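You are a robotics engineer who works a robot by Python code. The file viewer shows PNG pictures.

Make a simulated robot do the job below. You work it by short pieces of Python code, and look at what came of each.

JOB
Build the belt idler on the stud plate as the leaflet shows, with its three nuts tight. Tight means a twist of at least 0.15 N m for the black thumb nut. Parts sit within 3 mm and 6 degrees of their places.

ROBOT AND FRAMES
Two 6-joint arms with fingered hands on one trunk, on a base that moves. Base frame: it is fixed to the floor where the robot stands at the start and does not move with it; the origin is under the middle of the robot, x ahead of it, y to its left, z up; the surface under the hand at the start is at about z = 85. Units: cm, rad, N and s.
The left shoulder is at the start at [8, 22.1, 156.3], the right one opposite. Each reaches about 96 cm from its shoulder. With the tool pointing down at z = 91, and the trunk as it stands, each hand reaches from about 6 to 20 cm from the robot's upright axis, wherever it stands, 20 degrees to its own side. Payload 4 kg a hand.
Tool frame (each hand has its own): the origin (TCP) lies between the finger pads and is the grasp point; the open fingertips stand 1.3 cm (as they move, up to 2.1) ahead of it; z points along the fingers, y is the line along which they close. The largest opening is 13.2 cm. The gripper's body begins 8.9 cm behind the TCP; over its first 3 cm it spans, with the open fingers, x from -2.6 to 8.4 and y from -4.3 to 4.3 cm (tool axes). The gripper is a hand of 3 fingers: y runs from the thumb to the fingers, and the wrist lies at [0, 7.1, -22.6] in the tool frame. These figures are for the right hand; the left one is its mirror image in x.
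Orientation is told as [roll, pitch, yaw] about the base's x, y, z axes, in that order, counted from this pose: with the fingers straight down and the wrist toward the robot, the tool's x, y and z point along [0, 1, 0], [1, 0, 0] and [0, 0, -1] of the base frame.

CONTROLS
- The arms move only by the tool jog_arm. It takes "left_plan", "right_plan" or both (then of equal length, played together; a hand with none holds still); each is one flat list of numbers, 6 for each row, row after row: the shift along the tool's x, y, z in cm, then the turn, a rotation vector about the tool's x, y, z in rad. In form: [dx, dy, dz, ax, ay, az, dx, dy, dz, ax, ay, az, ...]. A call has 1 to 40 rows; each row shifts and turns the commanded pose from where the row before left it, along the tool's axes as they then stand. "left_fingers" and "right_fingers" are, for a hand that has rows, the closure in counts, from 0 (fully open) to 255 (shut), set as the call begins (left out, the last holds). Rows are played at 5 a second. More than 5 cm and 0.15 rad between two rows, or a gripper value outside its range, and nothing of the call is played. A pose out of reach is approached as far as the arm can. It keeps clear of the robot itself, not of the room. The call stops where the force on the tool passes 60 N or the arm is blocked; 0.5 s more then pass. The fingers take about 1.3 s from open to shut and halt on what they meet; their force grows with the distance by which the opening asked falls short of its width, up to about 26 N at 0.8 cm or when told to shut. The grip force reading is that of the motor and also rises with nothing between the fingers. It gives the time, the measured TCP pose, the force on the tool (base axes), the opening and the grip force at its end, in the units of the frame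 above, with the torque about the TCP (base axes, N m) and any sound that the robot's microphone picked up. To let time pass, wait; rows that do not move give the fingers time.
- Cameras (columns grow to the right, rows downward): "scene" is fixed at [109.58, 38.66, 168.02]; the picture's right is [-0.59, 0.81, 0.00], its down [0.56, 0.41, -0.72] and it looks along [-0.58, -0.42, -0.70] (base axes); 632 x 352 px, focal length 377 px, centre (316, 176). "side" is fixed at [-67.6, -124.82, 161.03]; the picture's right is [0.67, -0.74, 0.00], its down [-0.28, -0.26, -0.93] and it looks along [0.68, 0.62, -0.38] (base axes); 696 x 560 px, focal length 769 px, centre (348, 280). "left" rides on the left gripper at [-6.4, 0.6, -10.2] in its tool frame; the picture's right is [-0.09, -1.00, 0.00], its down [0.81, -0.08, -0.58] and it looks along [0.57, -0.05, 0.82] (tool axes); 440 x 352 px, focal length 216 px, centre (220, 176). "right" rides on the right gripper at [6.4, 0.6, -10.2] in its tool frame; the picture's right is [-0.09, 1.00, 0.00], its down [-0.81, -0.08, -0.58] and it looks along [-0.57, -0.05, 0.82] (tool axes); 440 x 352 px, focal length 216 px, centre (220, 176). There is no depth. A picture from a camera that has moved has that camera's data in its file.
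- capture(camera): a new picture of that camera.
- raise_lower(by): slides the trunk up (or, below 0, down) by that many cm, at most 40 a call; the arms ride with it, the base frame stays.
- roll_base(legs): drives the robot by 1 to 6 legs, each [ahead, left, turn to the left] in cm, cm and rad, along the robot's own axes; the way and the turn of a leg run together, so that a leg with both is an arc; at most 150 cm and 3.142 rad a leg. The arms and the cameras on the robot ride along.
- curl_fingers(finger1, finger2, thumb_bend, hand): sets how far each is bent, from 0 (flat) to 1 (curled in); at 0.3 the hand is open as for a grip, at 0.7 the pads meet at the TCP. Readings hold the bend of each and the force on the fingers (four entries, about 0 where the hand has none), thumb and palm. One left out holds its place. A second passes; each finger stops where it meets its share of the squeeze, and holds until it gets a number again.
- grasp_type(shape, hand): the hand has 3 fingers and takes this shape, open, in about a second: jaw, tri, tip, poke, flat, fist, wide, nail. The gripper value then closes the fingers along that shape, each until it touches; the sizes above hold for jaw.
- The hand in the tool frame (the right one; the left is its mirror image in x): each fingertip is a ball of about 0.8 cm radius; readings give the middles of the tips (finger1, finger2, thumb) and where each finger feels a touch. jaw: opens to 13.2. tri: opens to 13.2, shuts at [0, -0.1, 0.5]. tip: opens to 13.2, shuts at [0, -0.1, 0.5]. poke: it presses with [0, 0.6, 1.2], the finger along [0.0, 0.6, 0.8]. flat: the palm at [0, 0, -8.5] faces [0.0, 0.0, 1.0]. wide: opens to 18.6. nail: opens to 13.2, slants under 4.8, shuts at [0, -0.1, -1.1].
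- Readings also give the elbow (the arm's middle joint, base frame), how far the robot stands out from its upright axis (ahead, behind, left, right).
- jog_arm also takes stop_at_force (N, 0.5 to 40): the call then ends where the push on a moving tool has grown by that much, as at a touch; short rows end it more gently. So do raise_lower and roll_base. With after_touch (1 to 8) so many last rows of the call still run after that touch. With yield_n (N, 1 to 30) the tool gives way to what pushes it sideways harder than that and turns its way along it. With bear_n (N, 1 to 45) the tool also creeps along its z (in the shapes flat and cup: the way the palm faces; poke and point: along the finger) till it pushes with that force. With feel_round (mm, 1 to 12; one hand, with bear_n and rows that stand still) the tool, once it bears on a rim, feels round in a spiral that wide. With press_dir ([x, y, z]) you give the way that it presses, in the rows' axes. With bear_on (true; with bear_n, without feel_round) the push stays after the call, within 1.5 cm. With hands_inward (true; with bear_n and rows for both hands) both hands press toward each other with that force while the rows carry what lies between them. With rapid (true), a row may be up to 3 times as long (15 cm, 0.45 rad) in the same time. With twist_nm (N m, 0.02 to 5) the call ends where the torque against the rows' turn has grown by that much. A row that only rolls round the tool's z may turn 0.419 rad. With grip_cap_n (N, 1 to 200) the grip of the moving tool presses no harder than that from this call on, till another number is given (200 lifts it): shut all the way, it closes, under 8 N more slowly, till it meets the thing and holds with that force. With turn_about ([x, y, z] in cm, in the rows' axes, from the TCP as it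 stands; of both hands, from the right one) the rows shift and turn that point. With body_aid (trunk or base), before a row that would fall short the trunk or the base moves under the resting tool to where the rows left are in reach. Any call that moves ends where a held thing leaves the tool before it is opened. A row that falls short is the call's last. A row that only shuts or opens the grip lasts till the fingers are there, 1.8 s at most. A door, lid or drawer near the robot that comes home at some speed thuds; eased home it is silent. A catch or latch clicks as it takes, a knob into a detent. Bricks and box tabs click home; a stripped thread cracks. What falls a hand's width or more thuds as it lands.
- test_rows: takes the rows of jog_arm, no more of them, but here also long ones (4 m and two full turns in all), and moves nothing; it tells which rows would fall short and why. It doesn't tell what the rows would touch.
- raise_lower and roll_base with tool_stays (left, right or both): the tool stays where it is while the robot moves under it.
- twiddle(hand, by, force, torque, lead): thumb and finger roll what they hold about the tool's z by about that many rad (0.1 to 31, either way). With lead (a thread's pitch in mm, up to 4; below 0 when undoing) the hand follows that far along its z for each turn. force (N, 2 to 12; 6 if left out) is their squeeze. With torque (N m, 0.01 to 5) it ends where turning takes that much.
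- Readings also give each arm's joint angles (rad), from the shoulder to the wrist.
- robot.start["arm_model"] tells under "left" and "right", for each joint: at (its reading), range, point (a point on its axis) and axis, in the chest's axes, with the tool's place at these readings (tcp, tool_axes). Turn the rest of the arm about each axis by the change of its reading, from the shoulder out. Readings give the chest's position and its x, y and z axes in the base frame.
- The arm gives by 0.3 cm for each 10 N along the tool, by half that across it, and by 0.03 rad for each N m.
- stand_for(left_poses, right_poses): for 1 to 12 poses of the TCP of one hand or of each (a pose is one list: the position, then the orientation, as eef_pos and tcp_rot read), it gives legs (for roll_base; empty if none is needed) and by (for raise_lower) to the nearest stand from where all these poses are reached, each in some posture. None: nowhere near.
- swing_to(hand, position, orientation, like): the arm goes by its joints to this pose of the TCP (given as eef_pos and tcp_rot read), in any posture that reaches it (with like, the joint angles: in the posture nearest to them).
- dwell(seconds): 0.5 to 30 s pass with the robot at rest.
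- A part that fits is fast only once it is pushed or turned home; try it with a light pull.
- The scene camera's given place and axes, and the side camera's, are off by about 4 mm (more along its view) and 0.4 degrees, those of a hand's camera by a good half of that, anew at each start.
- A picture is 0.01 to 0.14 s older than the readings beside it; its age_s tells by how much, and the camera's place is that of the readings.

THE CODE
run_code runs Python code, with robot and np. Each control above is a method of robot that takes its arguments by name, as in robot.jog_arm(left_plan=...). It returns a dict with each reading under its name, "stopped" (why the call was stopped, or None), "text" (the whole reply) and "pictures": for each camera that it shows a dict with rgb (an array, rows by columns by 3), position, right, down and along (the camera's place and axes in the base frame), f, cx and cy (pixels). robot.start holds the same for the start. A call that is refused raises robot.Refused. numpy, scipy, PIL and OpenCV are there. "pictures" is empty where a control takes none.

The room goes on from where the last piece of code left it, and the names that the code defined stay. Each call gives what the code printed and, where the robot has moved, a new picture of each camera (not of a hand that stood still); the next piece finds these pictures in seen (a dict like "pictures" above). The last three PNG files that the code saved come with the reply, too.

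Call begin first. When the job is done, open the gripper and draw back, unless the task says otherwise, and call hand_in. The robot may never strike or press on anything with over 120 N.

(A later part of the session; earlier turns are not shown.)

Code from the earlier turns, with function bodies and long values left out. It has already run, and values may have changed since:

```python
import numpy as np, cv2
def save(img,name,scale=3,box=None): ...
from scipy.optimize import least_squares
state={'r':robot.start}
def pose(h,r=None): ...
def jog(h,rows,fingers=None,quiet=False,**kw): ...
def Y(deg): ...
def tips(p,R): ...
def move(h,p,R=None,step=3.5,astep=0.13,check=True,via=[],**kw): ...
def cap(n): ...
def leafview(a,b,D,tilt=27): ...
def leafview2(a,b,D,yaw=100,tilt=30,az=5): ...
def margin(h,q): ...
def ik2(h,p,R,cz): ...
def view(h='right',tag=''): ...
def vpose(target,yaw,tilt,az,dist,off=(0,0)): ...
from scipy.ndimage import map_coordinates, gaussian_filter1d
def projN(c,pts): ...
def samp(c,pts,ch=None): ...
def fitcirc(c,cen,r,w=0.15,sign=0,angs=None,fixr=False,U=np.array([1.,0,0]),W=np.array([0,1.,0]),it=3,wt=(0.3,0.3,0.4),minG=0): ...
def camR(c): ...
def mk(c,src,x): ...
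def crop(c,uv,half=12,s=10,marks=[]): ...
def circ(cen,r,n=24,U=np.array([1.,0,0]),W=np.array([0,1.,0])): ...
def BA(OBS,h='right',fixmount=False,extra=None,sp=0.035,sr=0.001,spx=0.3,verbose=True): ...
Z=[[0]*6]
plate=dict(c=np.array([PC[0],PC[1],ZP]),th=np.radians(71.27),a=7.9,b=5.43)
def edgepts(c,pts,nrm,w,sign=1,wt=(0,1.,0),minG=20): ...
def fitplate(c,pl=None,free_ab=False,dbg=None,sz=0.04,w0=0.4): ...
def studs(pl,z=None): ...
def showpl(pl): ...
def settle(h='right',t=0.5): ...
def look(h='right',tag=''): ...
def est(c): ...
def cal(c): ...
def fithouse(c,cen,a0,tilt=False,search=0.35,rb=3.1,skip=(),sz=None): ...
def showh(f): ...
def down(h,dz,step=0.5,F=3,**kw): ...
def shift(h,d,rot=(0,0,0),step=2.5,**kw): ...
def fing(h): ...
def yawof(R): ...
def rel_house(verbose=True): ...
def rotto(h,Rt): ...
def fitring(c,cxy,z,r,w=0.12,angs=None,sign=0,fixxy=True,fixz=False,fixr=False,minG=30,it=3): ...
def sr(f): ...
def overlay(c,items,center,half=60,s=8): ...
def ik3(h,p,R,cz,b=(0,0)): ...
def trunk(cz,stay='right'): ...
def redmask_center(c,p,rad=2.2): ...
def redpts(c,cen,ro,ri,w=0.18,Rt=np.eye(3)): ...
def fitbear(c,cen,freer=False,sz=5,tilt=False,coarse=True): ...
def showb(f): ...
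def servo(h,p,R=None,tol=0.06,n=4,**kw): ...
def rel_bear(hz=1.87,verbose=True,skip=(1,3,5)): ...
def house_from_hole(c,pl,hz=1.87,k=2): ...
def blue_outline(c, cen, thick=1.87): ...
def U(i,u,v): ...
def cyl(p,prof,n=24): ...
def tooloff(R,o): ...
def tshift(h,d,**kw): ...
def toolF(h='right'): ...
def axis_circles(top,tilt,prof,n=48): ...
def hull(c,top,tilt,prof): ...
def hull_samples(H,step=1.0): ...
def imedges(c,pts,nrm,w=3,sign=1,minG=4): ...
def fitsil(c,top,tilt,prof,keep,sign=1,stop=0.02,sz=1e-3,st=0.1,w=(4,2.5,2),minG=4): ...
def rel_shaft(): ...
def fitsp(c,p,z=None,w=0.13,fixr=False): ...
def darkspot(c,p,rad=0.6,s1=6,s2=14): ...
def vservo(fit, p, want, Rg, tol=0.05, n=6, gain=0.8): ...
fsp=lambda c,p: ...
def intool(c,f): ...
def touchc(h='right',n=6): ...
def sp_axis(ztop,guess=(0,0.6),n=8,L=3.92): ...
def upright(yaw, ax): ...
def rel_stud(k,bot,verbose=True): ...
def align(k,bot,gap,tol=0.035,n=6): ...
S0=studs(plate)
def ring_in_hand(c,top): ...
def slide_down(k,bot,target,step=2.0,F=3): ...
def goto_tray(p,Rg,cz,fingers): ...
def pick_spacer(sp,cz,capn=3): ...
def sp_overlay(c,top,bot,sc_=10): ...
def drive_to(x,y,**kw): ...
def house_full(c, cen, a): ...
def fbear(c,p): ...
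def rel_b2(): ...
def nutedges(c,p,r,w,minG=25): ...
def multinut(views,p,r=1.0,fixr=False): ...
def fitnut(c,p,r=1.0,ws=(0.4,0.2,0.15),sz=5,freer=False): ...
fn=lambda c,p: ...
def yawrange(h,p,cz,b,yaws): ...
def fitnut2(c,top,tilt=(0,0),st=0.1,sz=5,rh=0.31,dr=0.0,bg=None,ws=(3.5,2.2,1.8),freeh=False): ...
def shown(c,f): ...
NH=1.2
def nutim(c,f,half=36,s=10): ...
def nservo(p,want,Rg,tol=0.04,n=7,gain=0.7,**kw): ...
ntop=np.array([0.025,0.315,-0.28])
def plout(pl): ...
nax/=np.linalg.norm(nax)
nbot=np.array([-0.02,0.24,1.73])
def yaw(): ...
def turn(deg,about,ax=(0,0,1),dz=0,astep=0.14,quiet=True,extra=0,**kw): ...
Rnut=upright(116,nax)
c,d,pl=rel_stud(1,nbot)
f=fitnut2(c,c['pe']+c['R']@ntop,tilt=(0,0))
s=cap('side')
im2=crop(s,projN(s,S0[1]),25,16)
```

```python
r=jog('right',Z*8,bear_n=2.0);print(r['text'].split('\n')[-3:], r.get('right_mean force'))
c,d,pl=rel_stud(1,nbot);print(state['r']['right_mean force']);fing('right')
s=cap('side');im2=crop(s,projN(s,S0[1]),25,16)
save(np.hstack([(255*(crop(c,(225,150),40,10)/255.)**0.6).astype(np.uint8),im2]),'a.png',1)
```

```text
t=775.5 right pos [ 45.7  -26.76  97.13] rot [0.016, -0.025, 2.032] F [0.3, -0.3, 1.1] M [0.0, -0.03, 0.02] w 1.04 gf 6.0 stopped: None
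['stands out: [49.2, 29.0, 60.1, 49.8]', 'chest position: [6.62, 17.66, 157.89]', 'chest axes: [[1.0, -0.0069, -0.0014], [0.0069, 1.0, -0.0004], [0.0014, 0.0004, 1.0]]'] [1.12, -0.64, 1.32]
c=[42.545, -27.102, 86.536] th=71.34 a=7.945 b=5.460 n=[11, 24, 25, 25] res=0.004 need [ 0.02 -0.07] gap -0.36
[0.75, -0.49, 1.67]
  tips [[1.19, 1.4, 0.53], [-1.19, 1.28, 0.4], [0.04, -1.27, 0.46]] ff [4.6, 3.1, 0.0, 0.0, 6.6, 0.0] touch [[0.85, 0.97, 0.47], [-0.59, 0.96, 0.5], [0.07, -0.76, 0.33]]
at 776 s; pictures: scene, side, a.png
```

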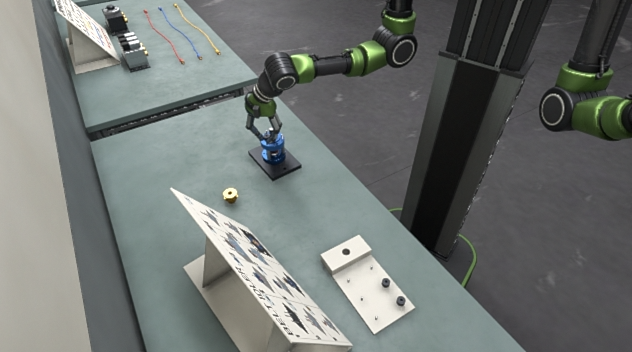

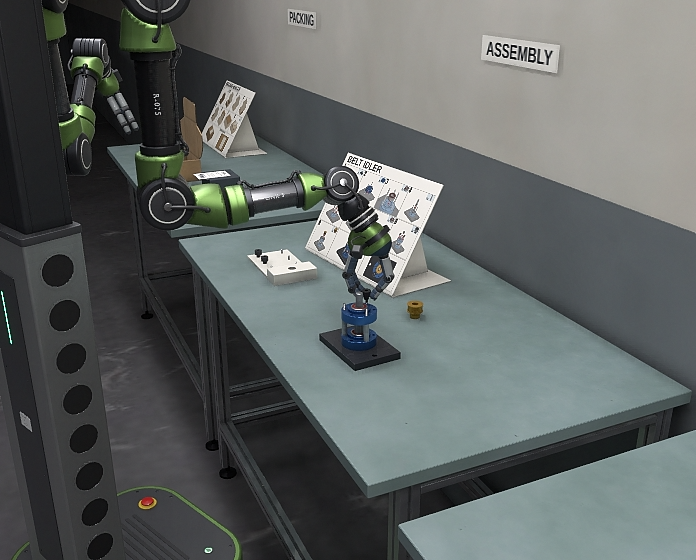

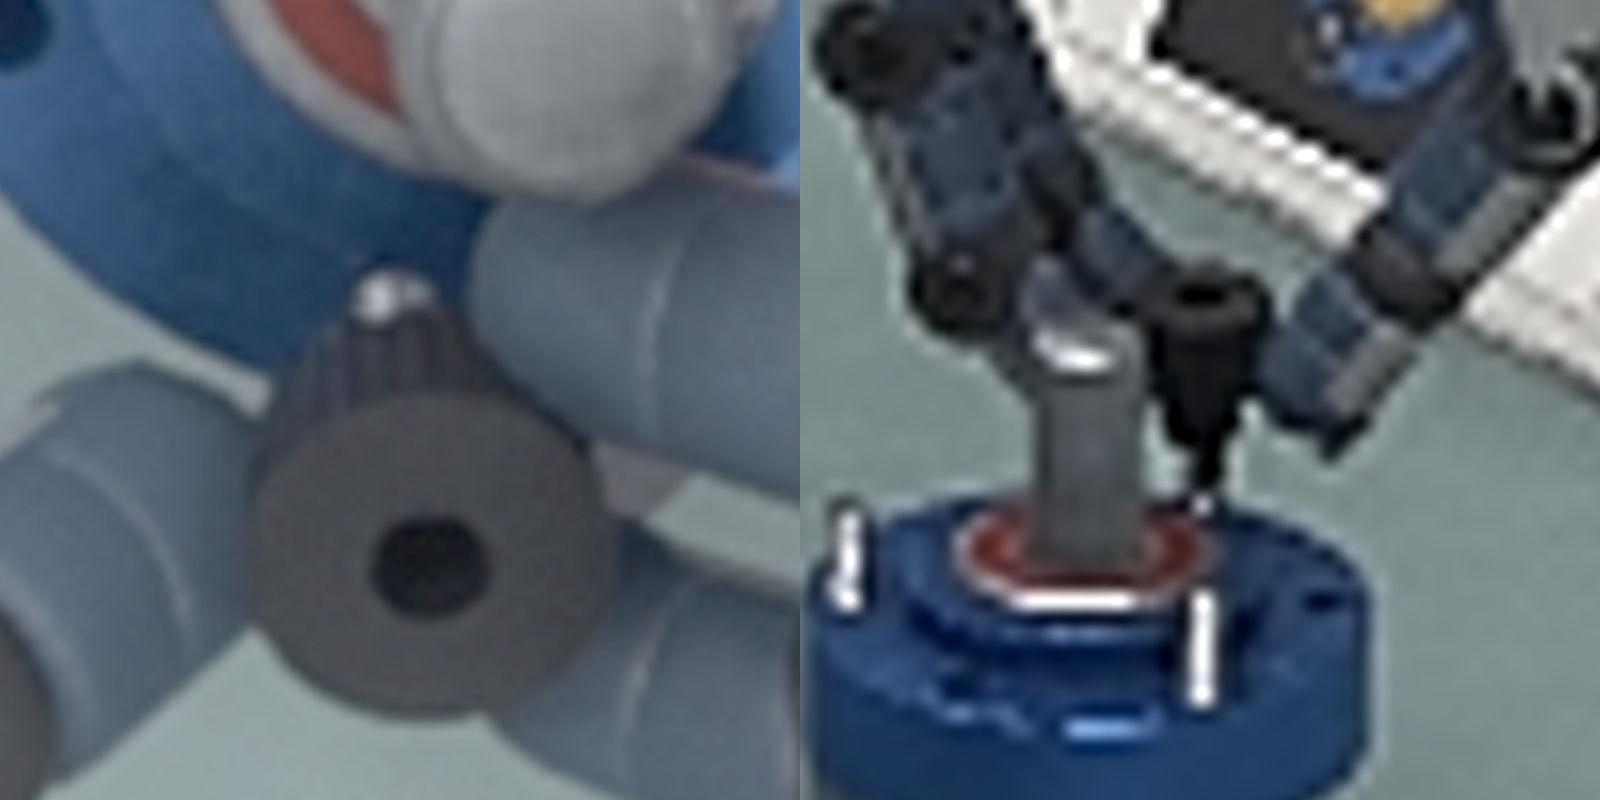

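```python
r=turn(64,nbot,nax,astep=0.08,quiet=False,bear_n=2.5,twist_nm=0.1);print(r['text'].split('\n')[-2:])
c,d,pl=rel_stud(1,nbot);print(state['r']['right_mean force'],state['r']['right_moment'],yaw());fing('right')
s=cap('side');im2=crop(s,projN(s,S0[1]),25,16)
save(np.hstack([(255*(crop(c,(225,150),80,5)/255.)**0.7).astype(np.uint8),im2]),'a.png',1)
```

```text
t=779.5 right pos [ 45.37 -26.69  96.7 ] rot [0.01, -0.031, 0.909] F [1.3, -0.1, 1.1] M [-0.06, -0.03, 0.0] w 1.04 gf 5.7 stopped: None
['chest position: [6.68, 17.61, 157.89]', 'chest axes: [[1.0, -0.0069, -0.0018], [0.0069, 1.0, -0.0001], [0.0018, 0.0001, 1.0]]']
c=[42.541, -27.059, 86.584] th=71.17 a=7.945 b=5.460 n=[41, 18, 34, 20] res=0.006 need [-0.01  0.01] gap -0.76
[1.81, -1.07, 0.92] [-0.03, -0.05, -0.02] 52.081863577391836
  tips [[1.19, 1.4, 0.53], [-1.19, 1.28, 0.4], [0.04, -1.27, 0.46]] ff [4.9, 3.5, 0.0, 0.0, 7.0, 0.0] touch [[0.79, 1.04, 0.49], [-0.71, 0.91, 0.49], [0.1, -0.73, 0.44]]
at 780 s; pictures: scene, right, side, a.png
```

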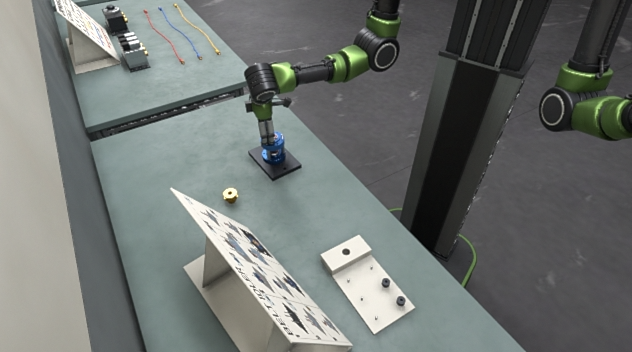

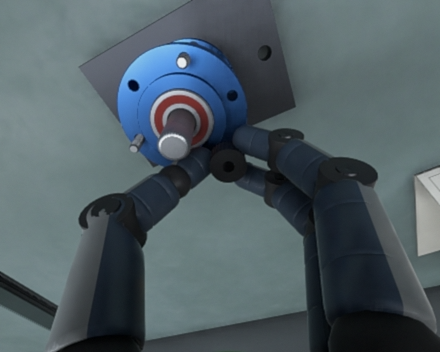

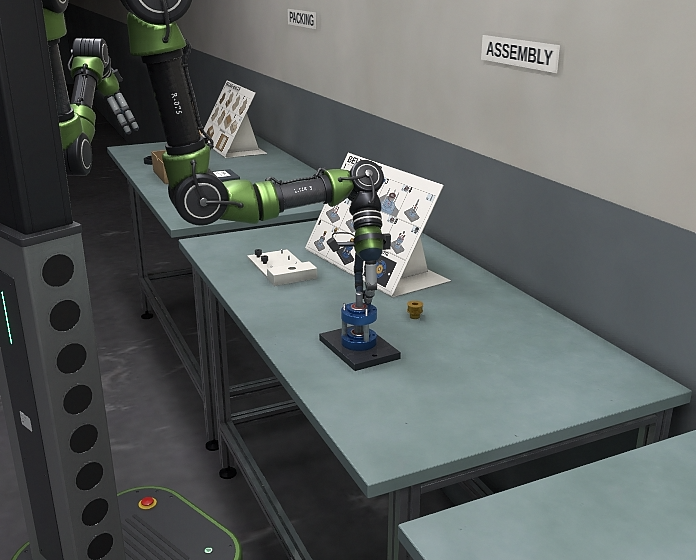

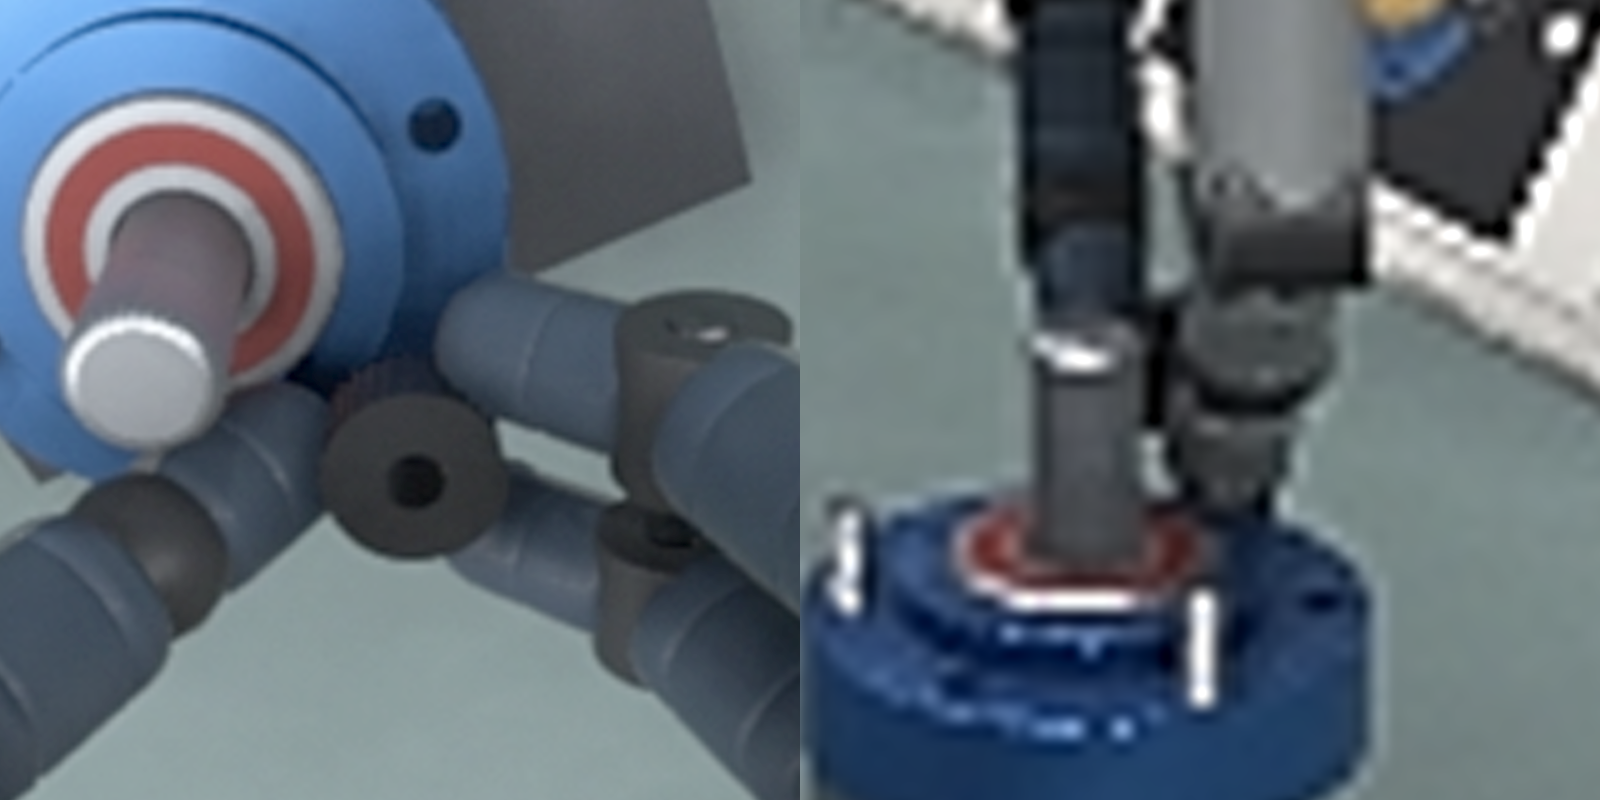

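```python
r=turn(-62,nbot,nax,astep=0.08,quiet=False,bear_n=2.5,twist_nm=0.1)
c,d,pl=rel_stud(1,nbot);print(state['r']['right_mean force'],state['r']['right_moment'],yaw());fing('right')
s=cap('side');im2=crop(s,projN(s,S0[1]),25,16)
save(np.hstack([(255*(crop(c,(225,150),80,5)/255.)**0.7).astype(np.uint8),im2]),'a.png',1)
```

```text
t=783.6 right pos [ 45.76 -26.65  96.49] rot [0.01, -0.028, 1.964] F [2.2, -1.0, -1.4] M [0.0, -0.01, -0.1] w 0.72 gf 6.3 stopped: stopped in row 14 (right hand): the torque grew by the amount asked; the commanded pose is now the measured one
c=[42.476, -27.07, 86.583] th=72.78 a=7.945 b=5.460 n=[10, 26, 23, 27] res=0.004 need [-0.15 -0.01] gap -1.08
[0.79, -0.59, -0.97] [0.07, 0.0, -0.05] 112.52891096369368
  tips [[1.25, 1.25, 0.47], [-1.19, 1.05, 0.28], [-0.01, -1.08, 0.43]] ff [4.9, 0.7, 0.0, 0.0, 4.4, 0.1] touch [[1.35, 1.11, 1.0], [-0.83, 0.75, 0.35], [0.01, -0.61, 0.39]]
at 784 s; pictures: scene, right, side, a.png
```

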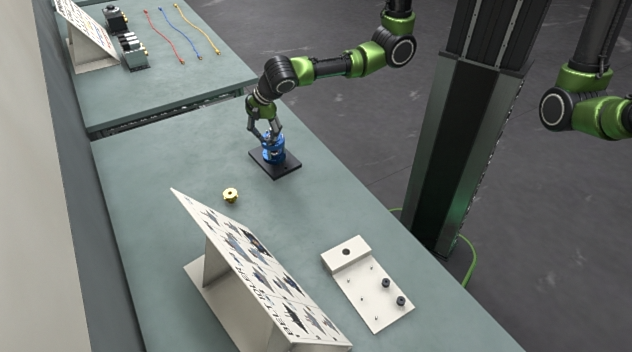

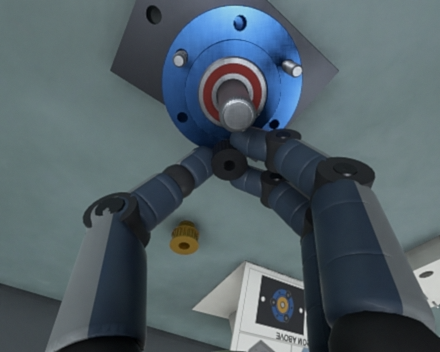

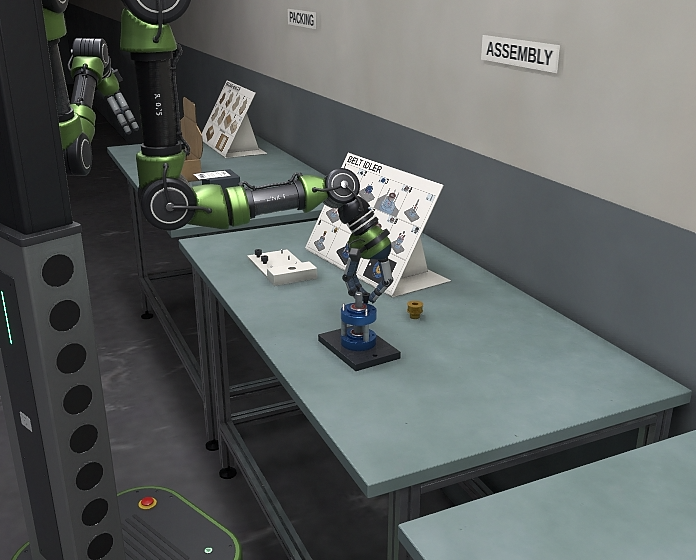

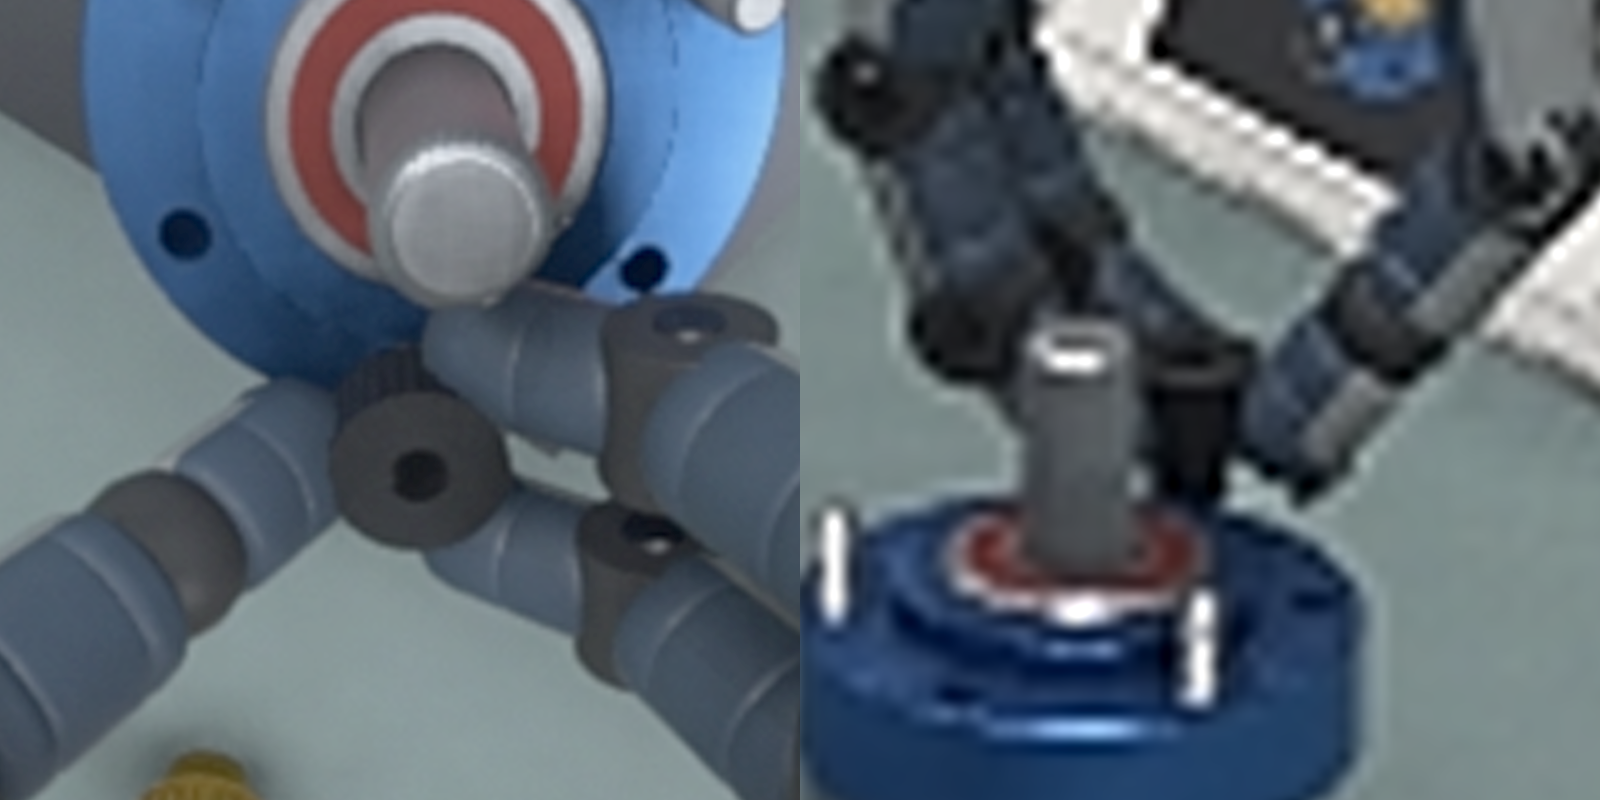

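```python
print(r['text'])
for i in range(3): settle();fing('right');print(state['r']['right_mean force'],state['r']['right_moment'])
jog('right',Z*4,fingers=212);fing('right')
shift('right',[0,0,2.5],step=0.5,stop_at_force=4)
c=look();plate2=fitplate(c);print(showpl(plate2))
s=cap('side');im2=crop(s,projN(s,S0[1]),25,16)
Sb=studs(plate2)[1]
it=[(projN(c,circ(np.r_[Sb[:2],plate2['c'][2]+7.79+2.0],1.0)),(255,255,0))]
save(np.hstack([(255*(crop(c,(225,130),50,8,it)/255.)**0.7).astype(np.uint8),im2]),'a.png',1)
```

```text
time: 783.6
left_eef_pos: [51.39, 69.04, 121.17]
left_tcp_rot: [0.396, 0.18, -1.976]
left_wrist_force: [-0.5, 0.3, 0.3]
left_moment: [-0.01, -0.01, 0.0]
left_gripper_width: 13.19
left_finger_force: 0.1
left_shape: jaw
left_bend: [0.3, 0.3, 0.3]
left_finger forces: [0.1, 0.1, 0.0, 0.0, 0.0, 0.0]
left_fingertips: [[-1.18, 7.3, 0.48], [1.22, 7.41, 0.44], [0.04, -7.46, 0.42]]
left_joint angles: [0.763, 0.047, 0.0, 2.251, -0.033, -1.346, -2.627]
left_elbow: [18.92, 43.2, 120.46]
right_eef_pos: [45.76, -26.65, 96.49]
right_tcp_rot: [0.01, -0.028, 1.964]
right_wrist_force: [2.2, -1.0, -1.4]
right_moment: [0.0, -0.01, -0.1]
right_gripper_width: 0.72
right_finger_force: 6.3
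right_shape: tip
right_bend: [0.67, 0.69, 0.68]
right_finger forces: [5.4, 0.6, 0.0, 0.1, 4.5, 0.1]
right_fingertips: [[1.25, 1.25, 0.47], [-1.19, 1.05, 0.28], [-0.01, -1.08, 0.43]]
right_touch: [[1.45, 1.09, 1.27], [-0.89, 0.75, 0.38], [0.01, -0.61, 0.38]]
right_joint angles: [0.501, -0.133, 0.0, 1.784, -0.445, -1.138, -2.395]
right_elbow: [13.3, -4.01, 120.33]
right joints allow a turn about the tool's z of: [1.396, -0.349]
trunk travel left (down, up): [-83.1, 0.9]
robot x, y, heading: [6.56, 18.08, -0.011]
stands out: [49.2, 29.0, 60.0, 49.8]
chest position: [6.63, 17.67, 157.82]
chest axes: [[1.0, -0.0071, -0.0017], [0.0071, 1.0, 0.0001], [0.0017, -0.0001, 1.0]]
stopped in row 14 (right hand): the torque grew by the amount asked; the commanded pose is now the measured one
  tips [[1.25, 1.25, 0.47], [-1.19, 1.05, 0.28], [-0.01, -1.08, 0.43]] ff [5.1, 0.9, 0.1, 0.0, 4.3, 0.0] touch [[1.14, 1.11, 0.9], [-0.79, 0.83, 0.39], [0.0, -0.6, 0.37]]
[-0.06, 0.26, -0.87] [0.03, 0.0, -0.04]
  tips [[1.25, 1.25, 0.47], [-1.18, 0.97, 0.46], [-0.01, -1.08, 0.43]] ff [6.3, 1.1, 0.1, 0.0, 4.1, 0.1] touch [[1.09, 1.04, 1.04], [-0.79, 0.84, 0.4], [0.0, -0.61, 0.42]]
[-0.05, 0.27, -0.35] [0.05, 0.01, -0.03]
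  tips [[1.25, 1.25, 0.51], [-1.18, 0.97, 0.46], [-0.01, -1.08, 0.43]] ff [6.7, 1.4, 0.1, 0.1, 4.3, 0.1] touch [[1.03, 1.1, 1.03], [-0.79, 0.79, 0.55], [0.03, -0.65, 0.38]]
[-0.45, 0.91, 1.03] [0.08, 0.02, -0.03]
t=787.6 right pos [ 45.76 -26.65  96.47] rot [0.01, -0.024, 1.967] F [0.6, 0.2, 0.2] M [0.0, -0.02, 0.01] w 2.28 gf 0.0 stopped: None
  tips [[1.26, 1.97, 0.54], [-1.23, 1.9, 0.51], [-0.01, -1.99, 0.41]] ff [0.0, 0.0, 0.0, 0.1, 0.0, 0.0] touch None
t=789.2 right pos [ 45.9  -26.51  98.83] rot [0.01, -0.024, 1.967] F [0.1, -0.7, 0.2] M [-0.02, -0.02, -0.01] w 2.24 gf 0.1 stopped: None
c=[42.548, -26.996, 86.634] th=73.70 a=7.945 b=5.460 n=[8, 28, 18, 6] res=0.004
at 790 s; pictures: scene, right, side, a.png
```

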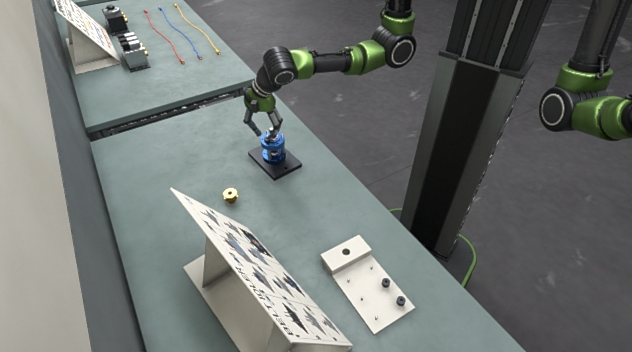

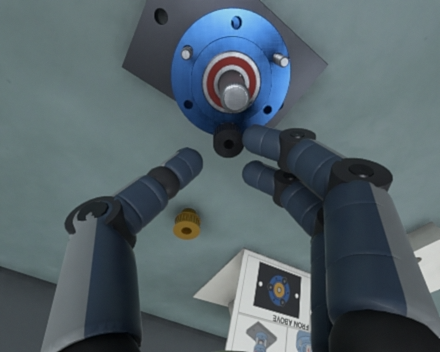

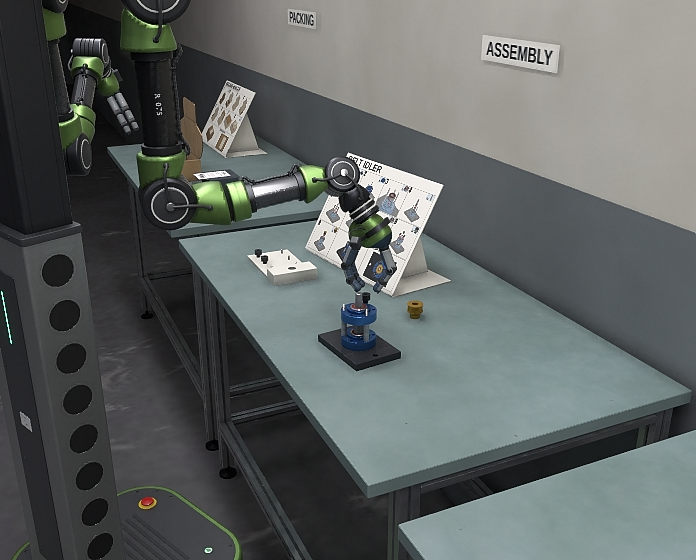

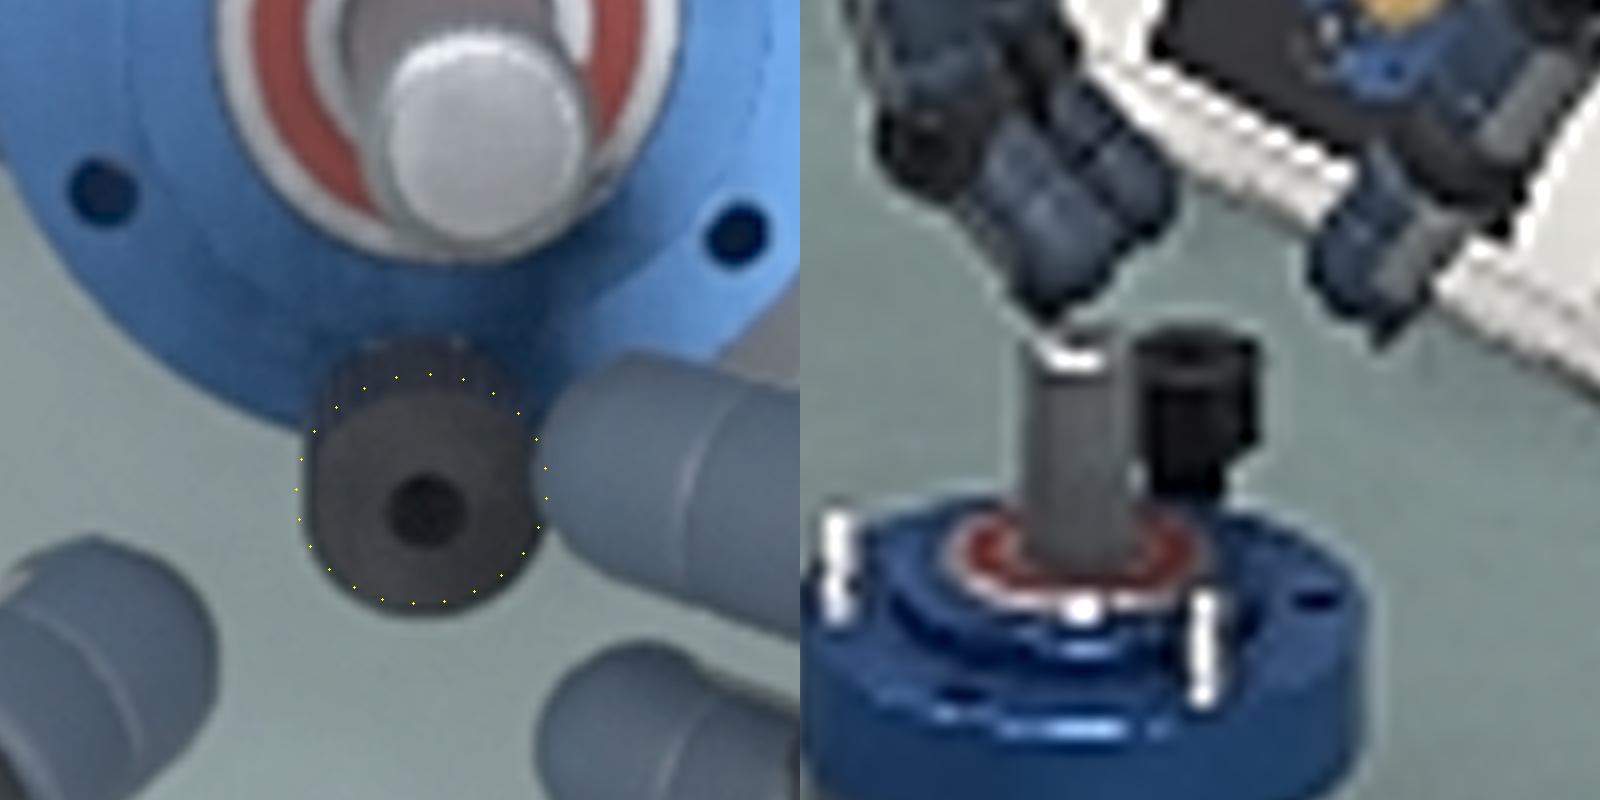

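```python
plate.update(c=np.r_[plate2['c'][:2],86.52],th=plate2['th'])
def nut_on(c,pl,k,h0=9.9,free=False):
    # height of nut top over plate top, nut assumed on stud k and upright
    Sk=studs(pl)[k];x=np.array([0,0,h0,0.315]);base=np.r_[Sk[:2],pl['c'][2]]
    a=np.linspace(0,2*np.pi,30,endpoint=False);U=np.stack([np.cos(a),np.sin(a),0*a],1);prof=[(0,1.0),(-NH,1.0)];im=c['rgb'].astype(float)
    for it,ww in enumerate((3.5,2.5,1.8)):
        top=base+x[:3]
        pts,nr=hull_samples(hull(c,top,(0,0),prof));q,m=imedges(c,pts,nr,ww,1,5)
        o=q+2.2*nr;Io=np.stack([map_coordinates(im[...,j],[o[:,1],o[:,0]],order=1,mode='nearest') for j in range(3)],-1)
        m&=((Io[:,2]-Io[:,1]<5)&(Io[:,1]>70))|(Io[:,2]-Io[:,0]>50);q=q[m]
        ph=projN(c,top+x[3]*U);cen=projN(c,top);nh=(ph-cen)/np.linalg.norm(ph-cen,axis=1)[:,None]
        qh,mh=imedges(c,ph,nh,min(ww,3),1,2.5);qh=qh[mh]
        Dh=np.array([c['along']+(u-c['cx'])/c['f']*c['right']+(v-c['cy'])/c['f']*c['down'] for u,v in qh]).reshape(-1,3)
        def f(x):
            top=base+x[:3];E=hull(c,top,(0,0),prof).equations
            Q=c['position']+Dh*((top[2]-c['position'][2])/Dh[:,2])[:,None]
            return np.r_[(q@E[:,:2].T+E[:,2]).max(1)/0.25,(np.linalg.norm(Q-top,axis=1)-x[3])/0.015,x[:2]/(0.3 if free else 0.002),(x[3]-0.315)/0.02]
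        s=least_squares(f,x,loss='cauchy' if it else 'soft_l1',x_scale=[.1,.1,.1,.02]);x=s.x
    return dict(h=x[2],off=x[:2],c=base+x[:3],q=q,qh=qh,tilt=np.zeros(2),n=(len(q),len(qh)),res=float(np.median(abs(s.fun))))
ims=[];NV=[]
Sb=studs(plate)[1]
jog('right',Z*3,fingers=185,quiet=True)
for yw,off in ((112,(0,0,99.3)),(60,(0,0,99.3)),(90,(3.0,0,99.8)),(90,(-3.5,0,101))):
    move('right',np.r_[Sb[:2]+off[:2],max(off[2],pose('right')[0][2])],Y(yw),quiet=True,stop_at_force=4)
    c=look();pl=fitplate(c);NV.append((c,pl));print(showpl(pl))
    for fr in (False,True):
        f=nut_on(c,pl,1,free=fr);print('   h',round(f['h'],3),f['off'].round(3),f['n'],round(f['res'],2))
    ims.append(nutim(c,f,30,7))
save(np.hstack(ims),'a.png',1)
s=cap('side');save(crop(s,projN(s,S0[1]),25,16),'b.png',1);sideB0=s
```

```text
c=[42.511, -27.138, 86.599] th=73.61 a=7.945 b=5.460 n=[19, 28, 30, 33] res=0.006
   h 10.092 [ 0.   -0.02] (57, 30) 0.6
   h 9.825 [0.15 0.02] (56, 30) 0.22
c=[42.508, -27.097, 86.564] th=73.66 a=7.945 b=5.460 n=[43, 40, 35, 31] res=0.007
   h 9.8 [ 0.16 -0.07] (73, 30) 0.31
   h 9.795 [ 0.16 -0.07] (72, 30) 0.31
c=[42.531, -27.089, 86.603] th=73.65 a=7.945 b=5.460 n=[44, 29, 0, 39] res=0.012
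   h 9.917 [ 0.06 -0.  ] (99, 23) 0.31
   h 9.911 [ 0.07 -0.01] (99, 23) 0.3
c=[42.517, -27.035, 86.529] th=73.60 a=7.945 b=5.460 n=[33, 52, 67, 21] res=0.009
   h 10.115 [0.   0.02] (60, 30) 1.0
   h 9.705 [0.3  0.01] (57, 30) 0.29
at 801 s; pictures: scene, right, side, a.png, b.png
```

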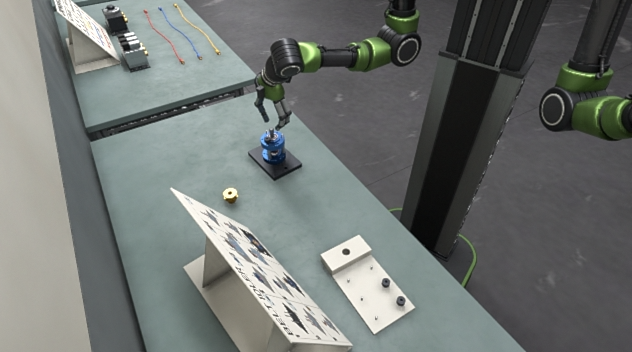

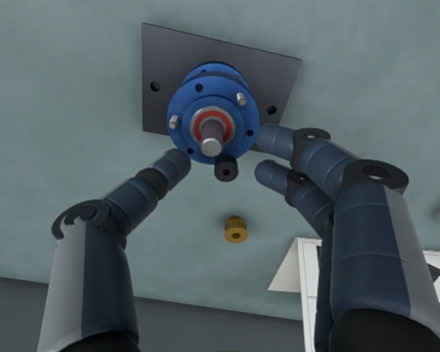

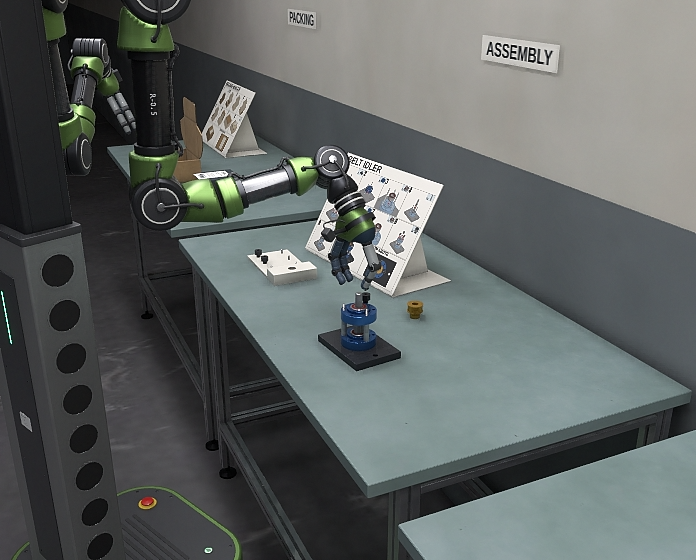

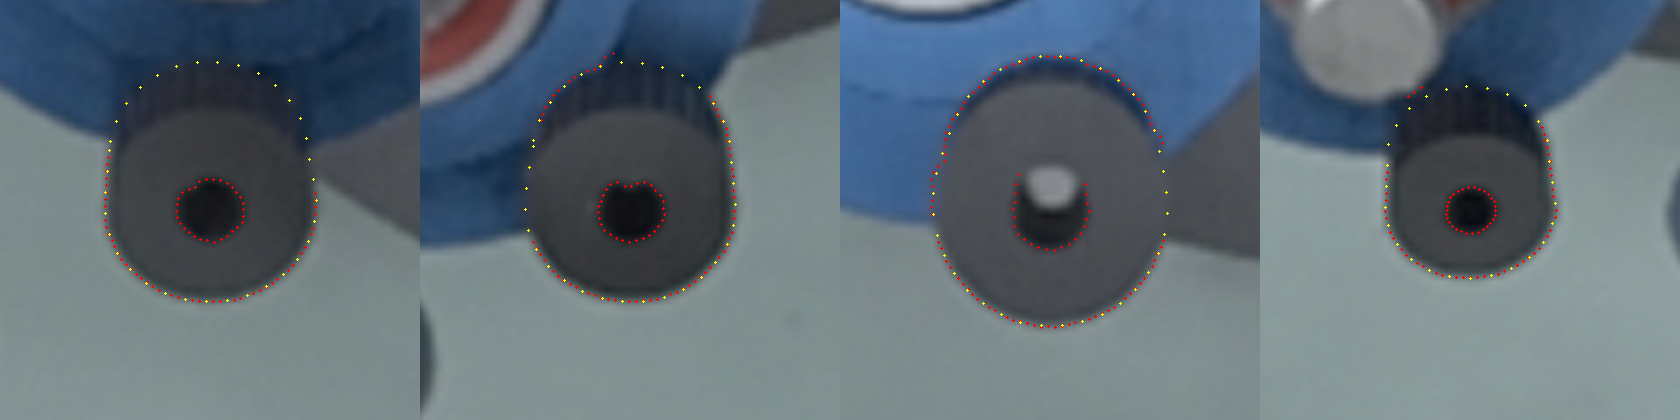

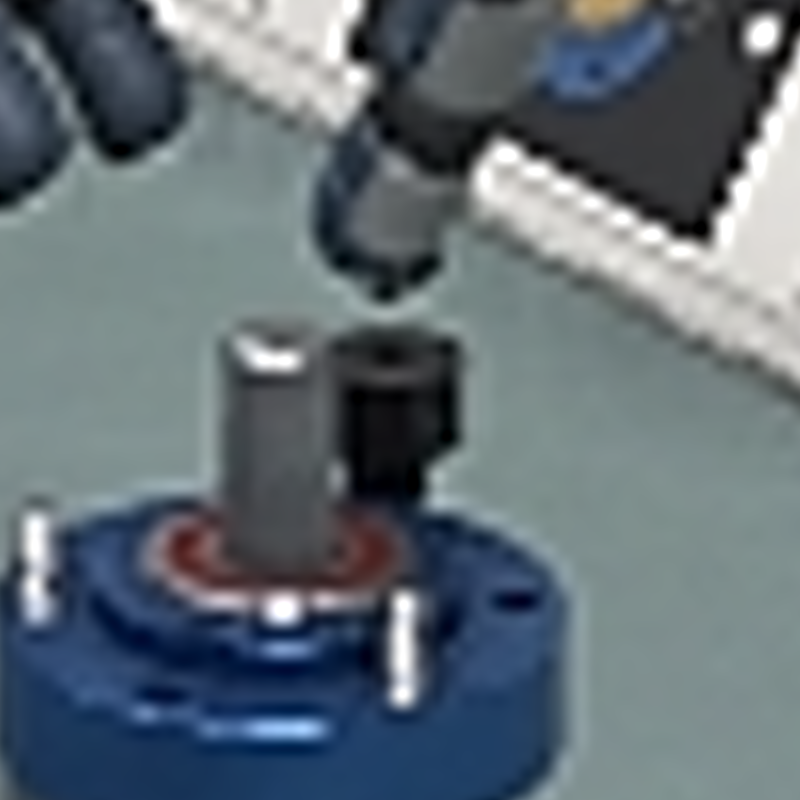

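```python
NC=np.array([0.02,0.27,0.0])   # nut axis in the tool frame
def track(pl):
    plate.update(c=np.r_[pl['c'][:2],86.52],th=pl['th'])
def radial(k): return np.degrees(plate['th'])+[180,-60,60][k]
def relk(k):
    c=look();pl=fitplate(c,w0=0.5);track(pl)
    Sk=studs(pl)[k];b=c['pe']+c['R']@NC
    return c,pl,Sk[:2]-b[:2],c['pe'][2]-pl['c'][2]
def centre(k,H,tol=0.07,ztol=0.06,n=5,Rg=None,verbose=True):
    for i in range(n):
        c,pl,e,h=relk(k)
        if verbose: print('   e',e.round(3),'h',round(h,3),'th',round(np.degrees(pl['th']),2),'yaw',round(yaw(),1))
        if (np.linalg.norm(e)<tol and abs(h-H)<ztol) or i==n-1: break
        g=1 if np.linalg.norm(e)>0.25 else 0.6
        dz=(H-h)*(1 if abs(H-h)>0.2 else 0.7) if abs(H-h)>ztol*0.7 else 0
        shift('right',[e[0]*g,e[1]*g,dz],rotto('right',Rg) if (Rg is not None and i==0) else (0,0,0),step=0.4,quiet=True,stop_at_force=4)
    return c,pl,e,h
Sb=studs(plate)[1];Rg=Y(radial(1)+100)
move('right',np.r_[Sb[:2],100.5]-Rg@NC,Rg,fingers=208,quiet=True)
centre(1,12.0,tol=0.1,ztol=0.2,Rg=Rg)
c,pl,e,h=centre(1,10.12,Rg=Rg)
fing('right')
f=nut_on(c,pl,1,h0=10.03);print('nut h',f['h'],f['n'])
r=jog('right',Z*5,fingers=255,grip_cap_n=4);fing('right');print(r['right_mean force'])
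save((255*(crop(look(),(225,150),80,5)/255.)**0.7).astype(np.uint8),'a.png',1)
```

```text
e [ 0.01 -0.16] h 13.822 th 73.74 yaw 114.0
   e [ 0.   -0.13] h 12.106 th 73.62 yaw 113.9
   e [0.03 0.05] h 12.1 th 73.58 yaw 113.4
   e [0.03 0.05] h 12.109 th 73.71 yaw 113.5
   e [ 0.06 -0.  ] h 10.147 th 73.66 yaw 113.8
  tips [[1.17, 1.95, 0.45], [-1.19, 2.02, 0.4], [0.02, -2.17, 0.35]] ff [0.0, 0.0, 0.0, 0.0, 0.0, 0.1] touch None
nut h 10.114438970184114 (69, 30)
t=810.5 right pos [ 45.66 -26.62  96.69] rot [-0.003, 0.002, 1.986] F [0.9, 0.1, -0.2] M [-0.02, 0.02, 0.02] w 1.2 gf 3.4 stopped: None
  tips [[1.2, 1.49, 0.51], [-1.24, 1.56, 0.57], [-0.02, -1.35, 0.38]] ff [1.0, 2.1, 0.0, 0.0, 3.2, 0.1] touch [[0.66, 0.99, 0.45], [-0.65, 1.0, 0.62], [-0.01, -0.72, 0.4]]
[0.06, -0.02, 0.03]
at 811 s; pictures: scene, right, side, a.png
```

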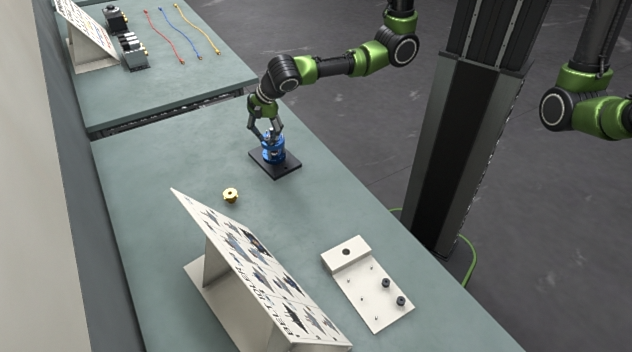

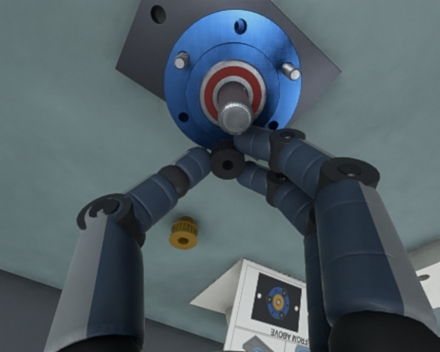

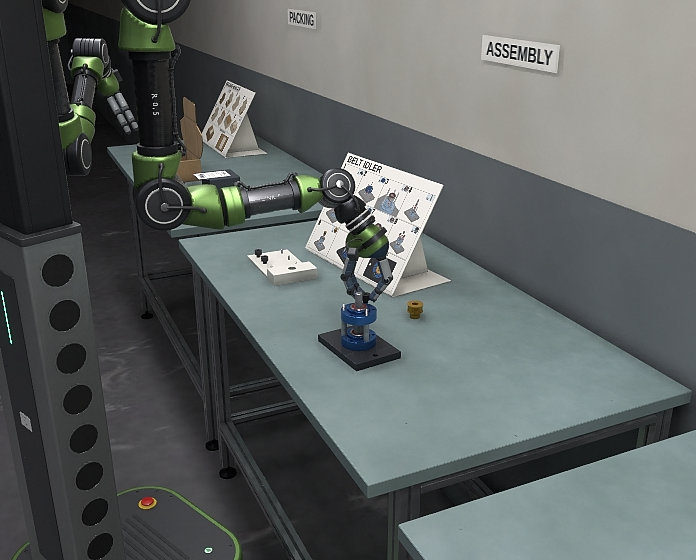

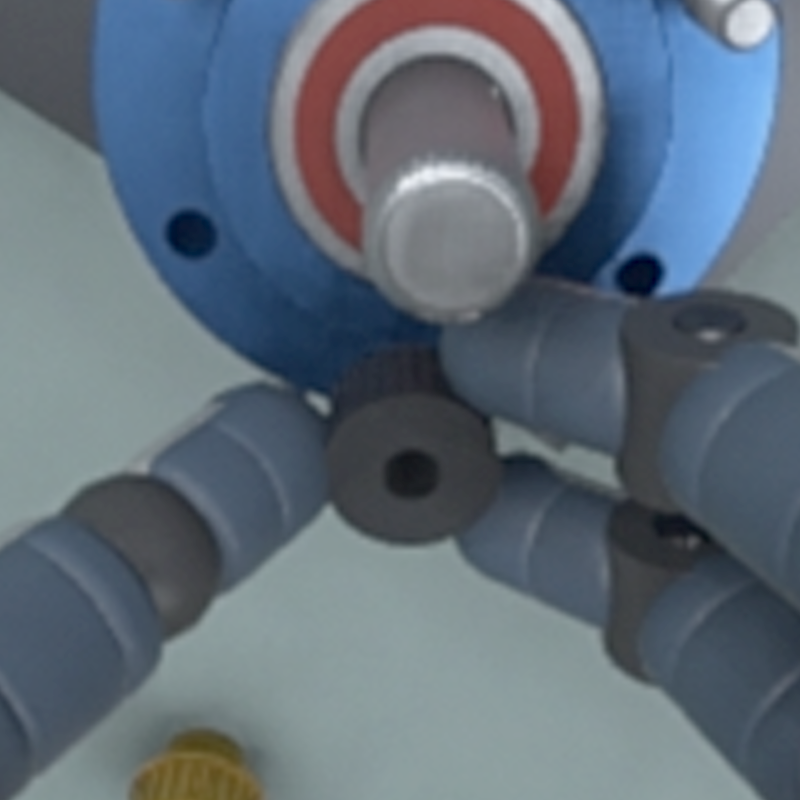

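```python
def Mz(n=3):
    v=[]
    for i in range(n): r=settle();v.append(np.r_[r['right_moment'],r['right_mean force']])
    return np.mean(v,0)
LOG=[]
def stroke(k,phi0,phi1,H,cap_=4,tw=0.08,astep=0.14,first=False,verbose=True,openc=208):
    if not first:
        jog('right',Z*2,fingers=openc,quiet=True)
        back=(radial(k)+phi0-yaw()+180)%360-180
        turn(-back,NC)
        c,pl,e,h=centre(k,H,n=3,verbose=False)
        f=nut_on(c,pl,k,h0=H-0.1);nh=f['h']
        r=jog('right',Z*3,fingers=255,grip_cap_n=cap_,quiet=True)
    else: e=np.zeros(2);h=nh=0;r=state['r']
    ff=r['right_finger forces'];w=r['right_gripper_width'];y0=yaw()
    dg=(yaw()-radial(k)-phi1+180)%360-180
    r=turn(dg,NC,astep=astep,twist_nm=tw,extra=0)
    done=(y0-yaw()+180)%360-180
    LOG.append((k,done,nh))
    if verbose: print(f"t={r['time']} e={e.round(2)} h={h:.2f} nut={nh:.2f} th={np.degrees(plate['th']):.2f} w={w} ff={[ff[0],ff[1],ff[4]]} | turned {done:.0f} w={r['right_gripper_width']} F={r['right_wrist_force']} Mz={r['right_moment'][2]} touch_z={[t[2] if t else None for t in (r.get('right_touch') or [])]}",r['stopped'] and r['stopped'][:60],r.get('sound') or '')
    return r,done
r,dn=stroke(1,102,42,10.1,first=True)
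for i in range(4):
    r,dn=stroke(1,102,42,10.1)
    if r['stopped']: break
print([k for k in r.keys()])
```

```text
t=813.3 e=[0. 0.] h=0.00 nut=0.00 th=73.66 w=1.2 ff=[1.1, 2.3, 3.1] | turned 58 w=0.96 F=[1.3, -1.8, 0.5] Mz=0.03 touch_z=[0.47, 0.62, 0.52] None 
t=821.3 e=[-0.04  0.01] h=10.14 nut=10.13 th=73.70 w=1.17 ff=[2.8, 1.1, 2.0] | turned 60 w=1.19 F=[0.0, -0.3, -0.4] Mz=0.05 touch_z=[0.57, 0.49, 0.36] None 
t=831.0 e=[0.02 0.04] h=10.05 nut=9.90 th=73.67 w=1.25 ff=[2.5, 2.4, 4.1] | turned 60 w=1.04 F=[0.6, -0.4, 0.2] Mz=0.07 touch_z=[0.45, 0.41, 0.62] None 
t=841.2 e=[-0.01  0.08] h=10.12 nut=10.09 th=73.77 w=0.99 ff=[2.3, 3.0, 3.8] | turned 60 w=0.95 F=[-1.5, 1.9, 0.1] Mz=0.04 touch_z=[0.59, 0.67, 0.41] None 
t=850.1 e=[-0.03  0.02] h=10.08 nut=9.88 th=73.71 w=1.19 ff=[5.0, 1.6, 3.3] | turned 59 w=1.11 F=[0.6, 1.4, -0.6] Mz=0.01 touch_z=[0.67, 0.49, 0.37] None 
['stopped', 'text', 'time', 'left_eef_pos', 'left_tcp_rot', 'left_wrist_force', 'left_moment', 'left_gripper_width', 'left_finger_force', 'left_shape', 'left_bend', 'left_finger forces', 'left_fingertips', 'left_joint angles', 'left_elbow', 'right_eef_pos', 'right_tcp_rot', 'right_wrist_force', 'right_moment', 'right_gripper_width', 'right_finger_force', 'right_shape', 'right_bend', 'right_finger forces', 'right_fingertips', 'right_touch', 'right_joint angles', 'right_elbow', "right joints allow a turn about the tool's z of", 'trunk travel left (down, up)', 'robot x, y, heading', 'stands out', 'chest position', 'chest axes', 'pictures']
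at 850 s; pictures: scene, right, side
```

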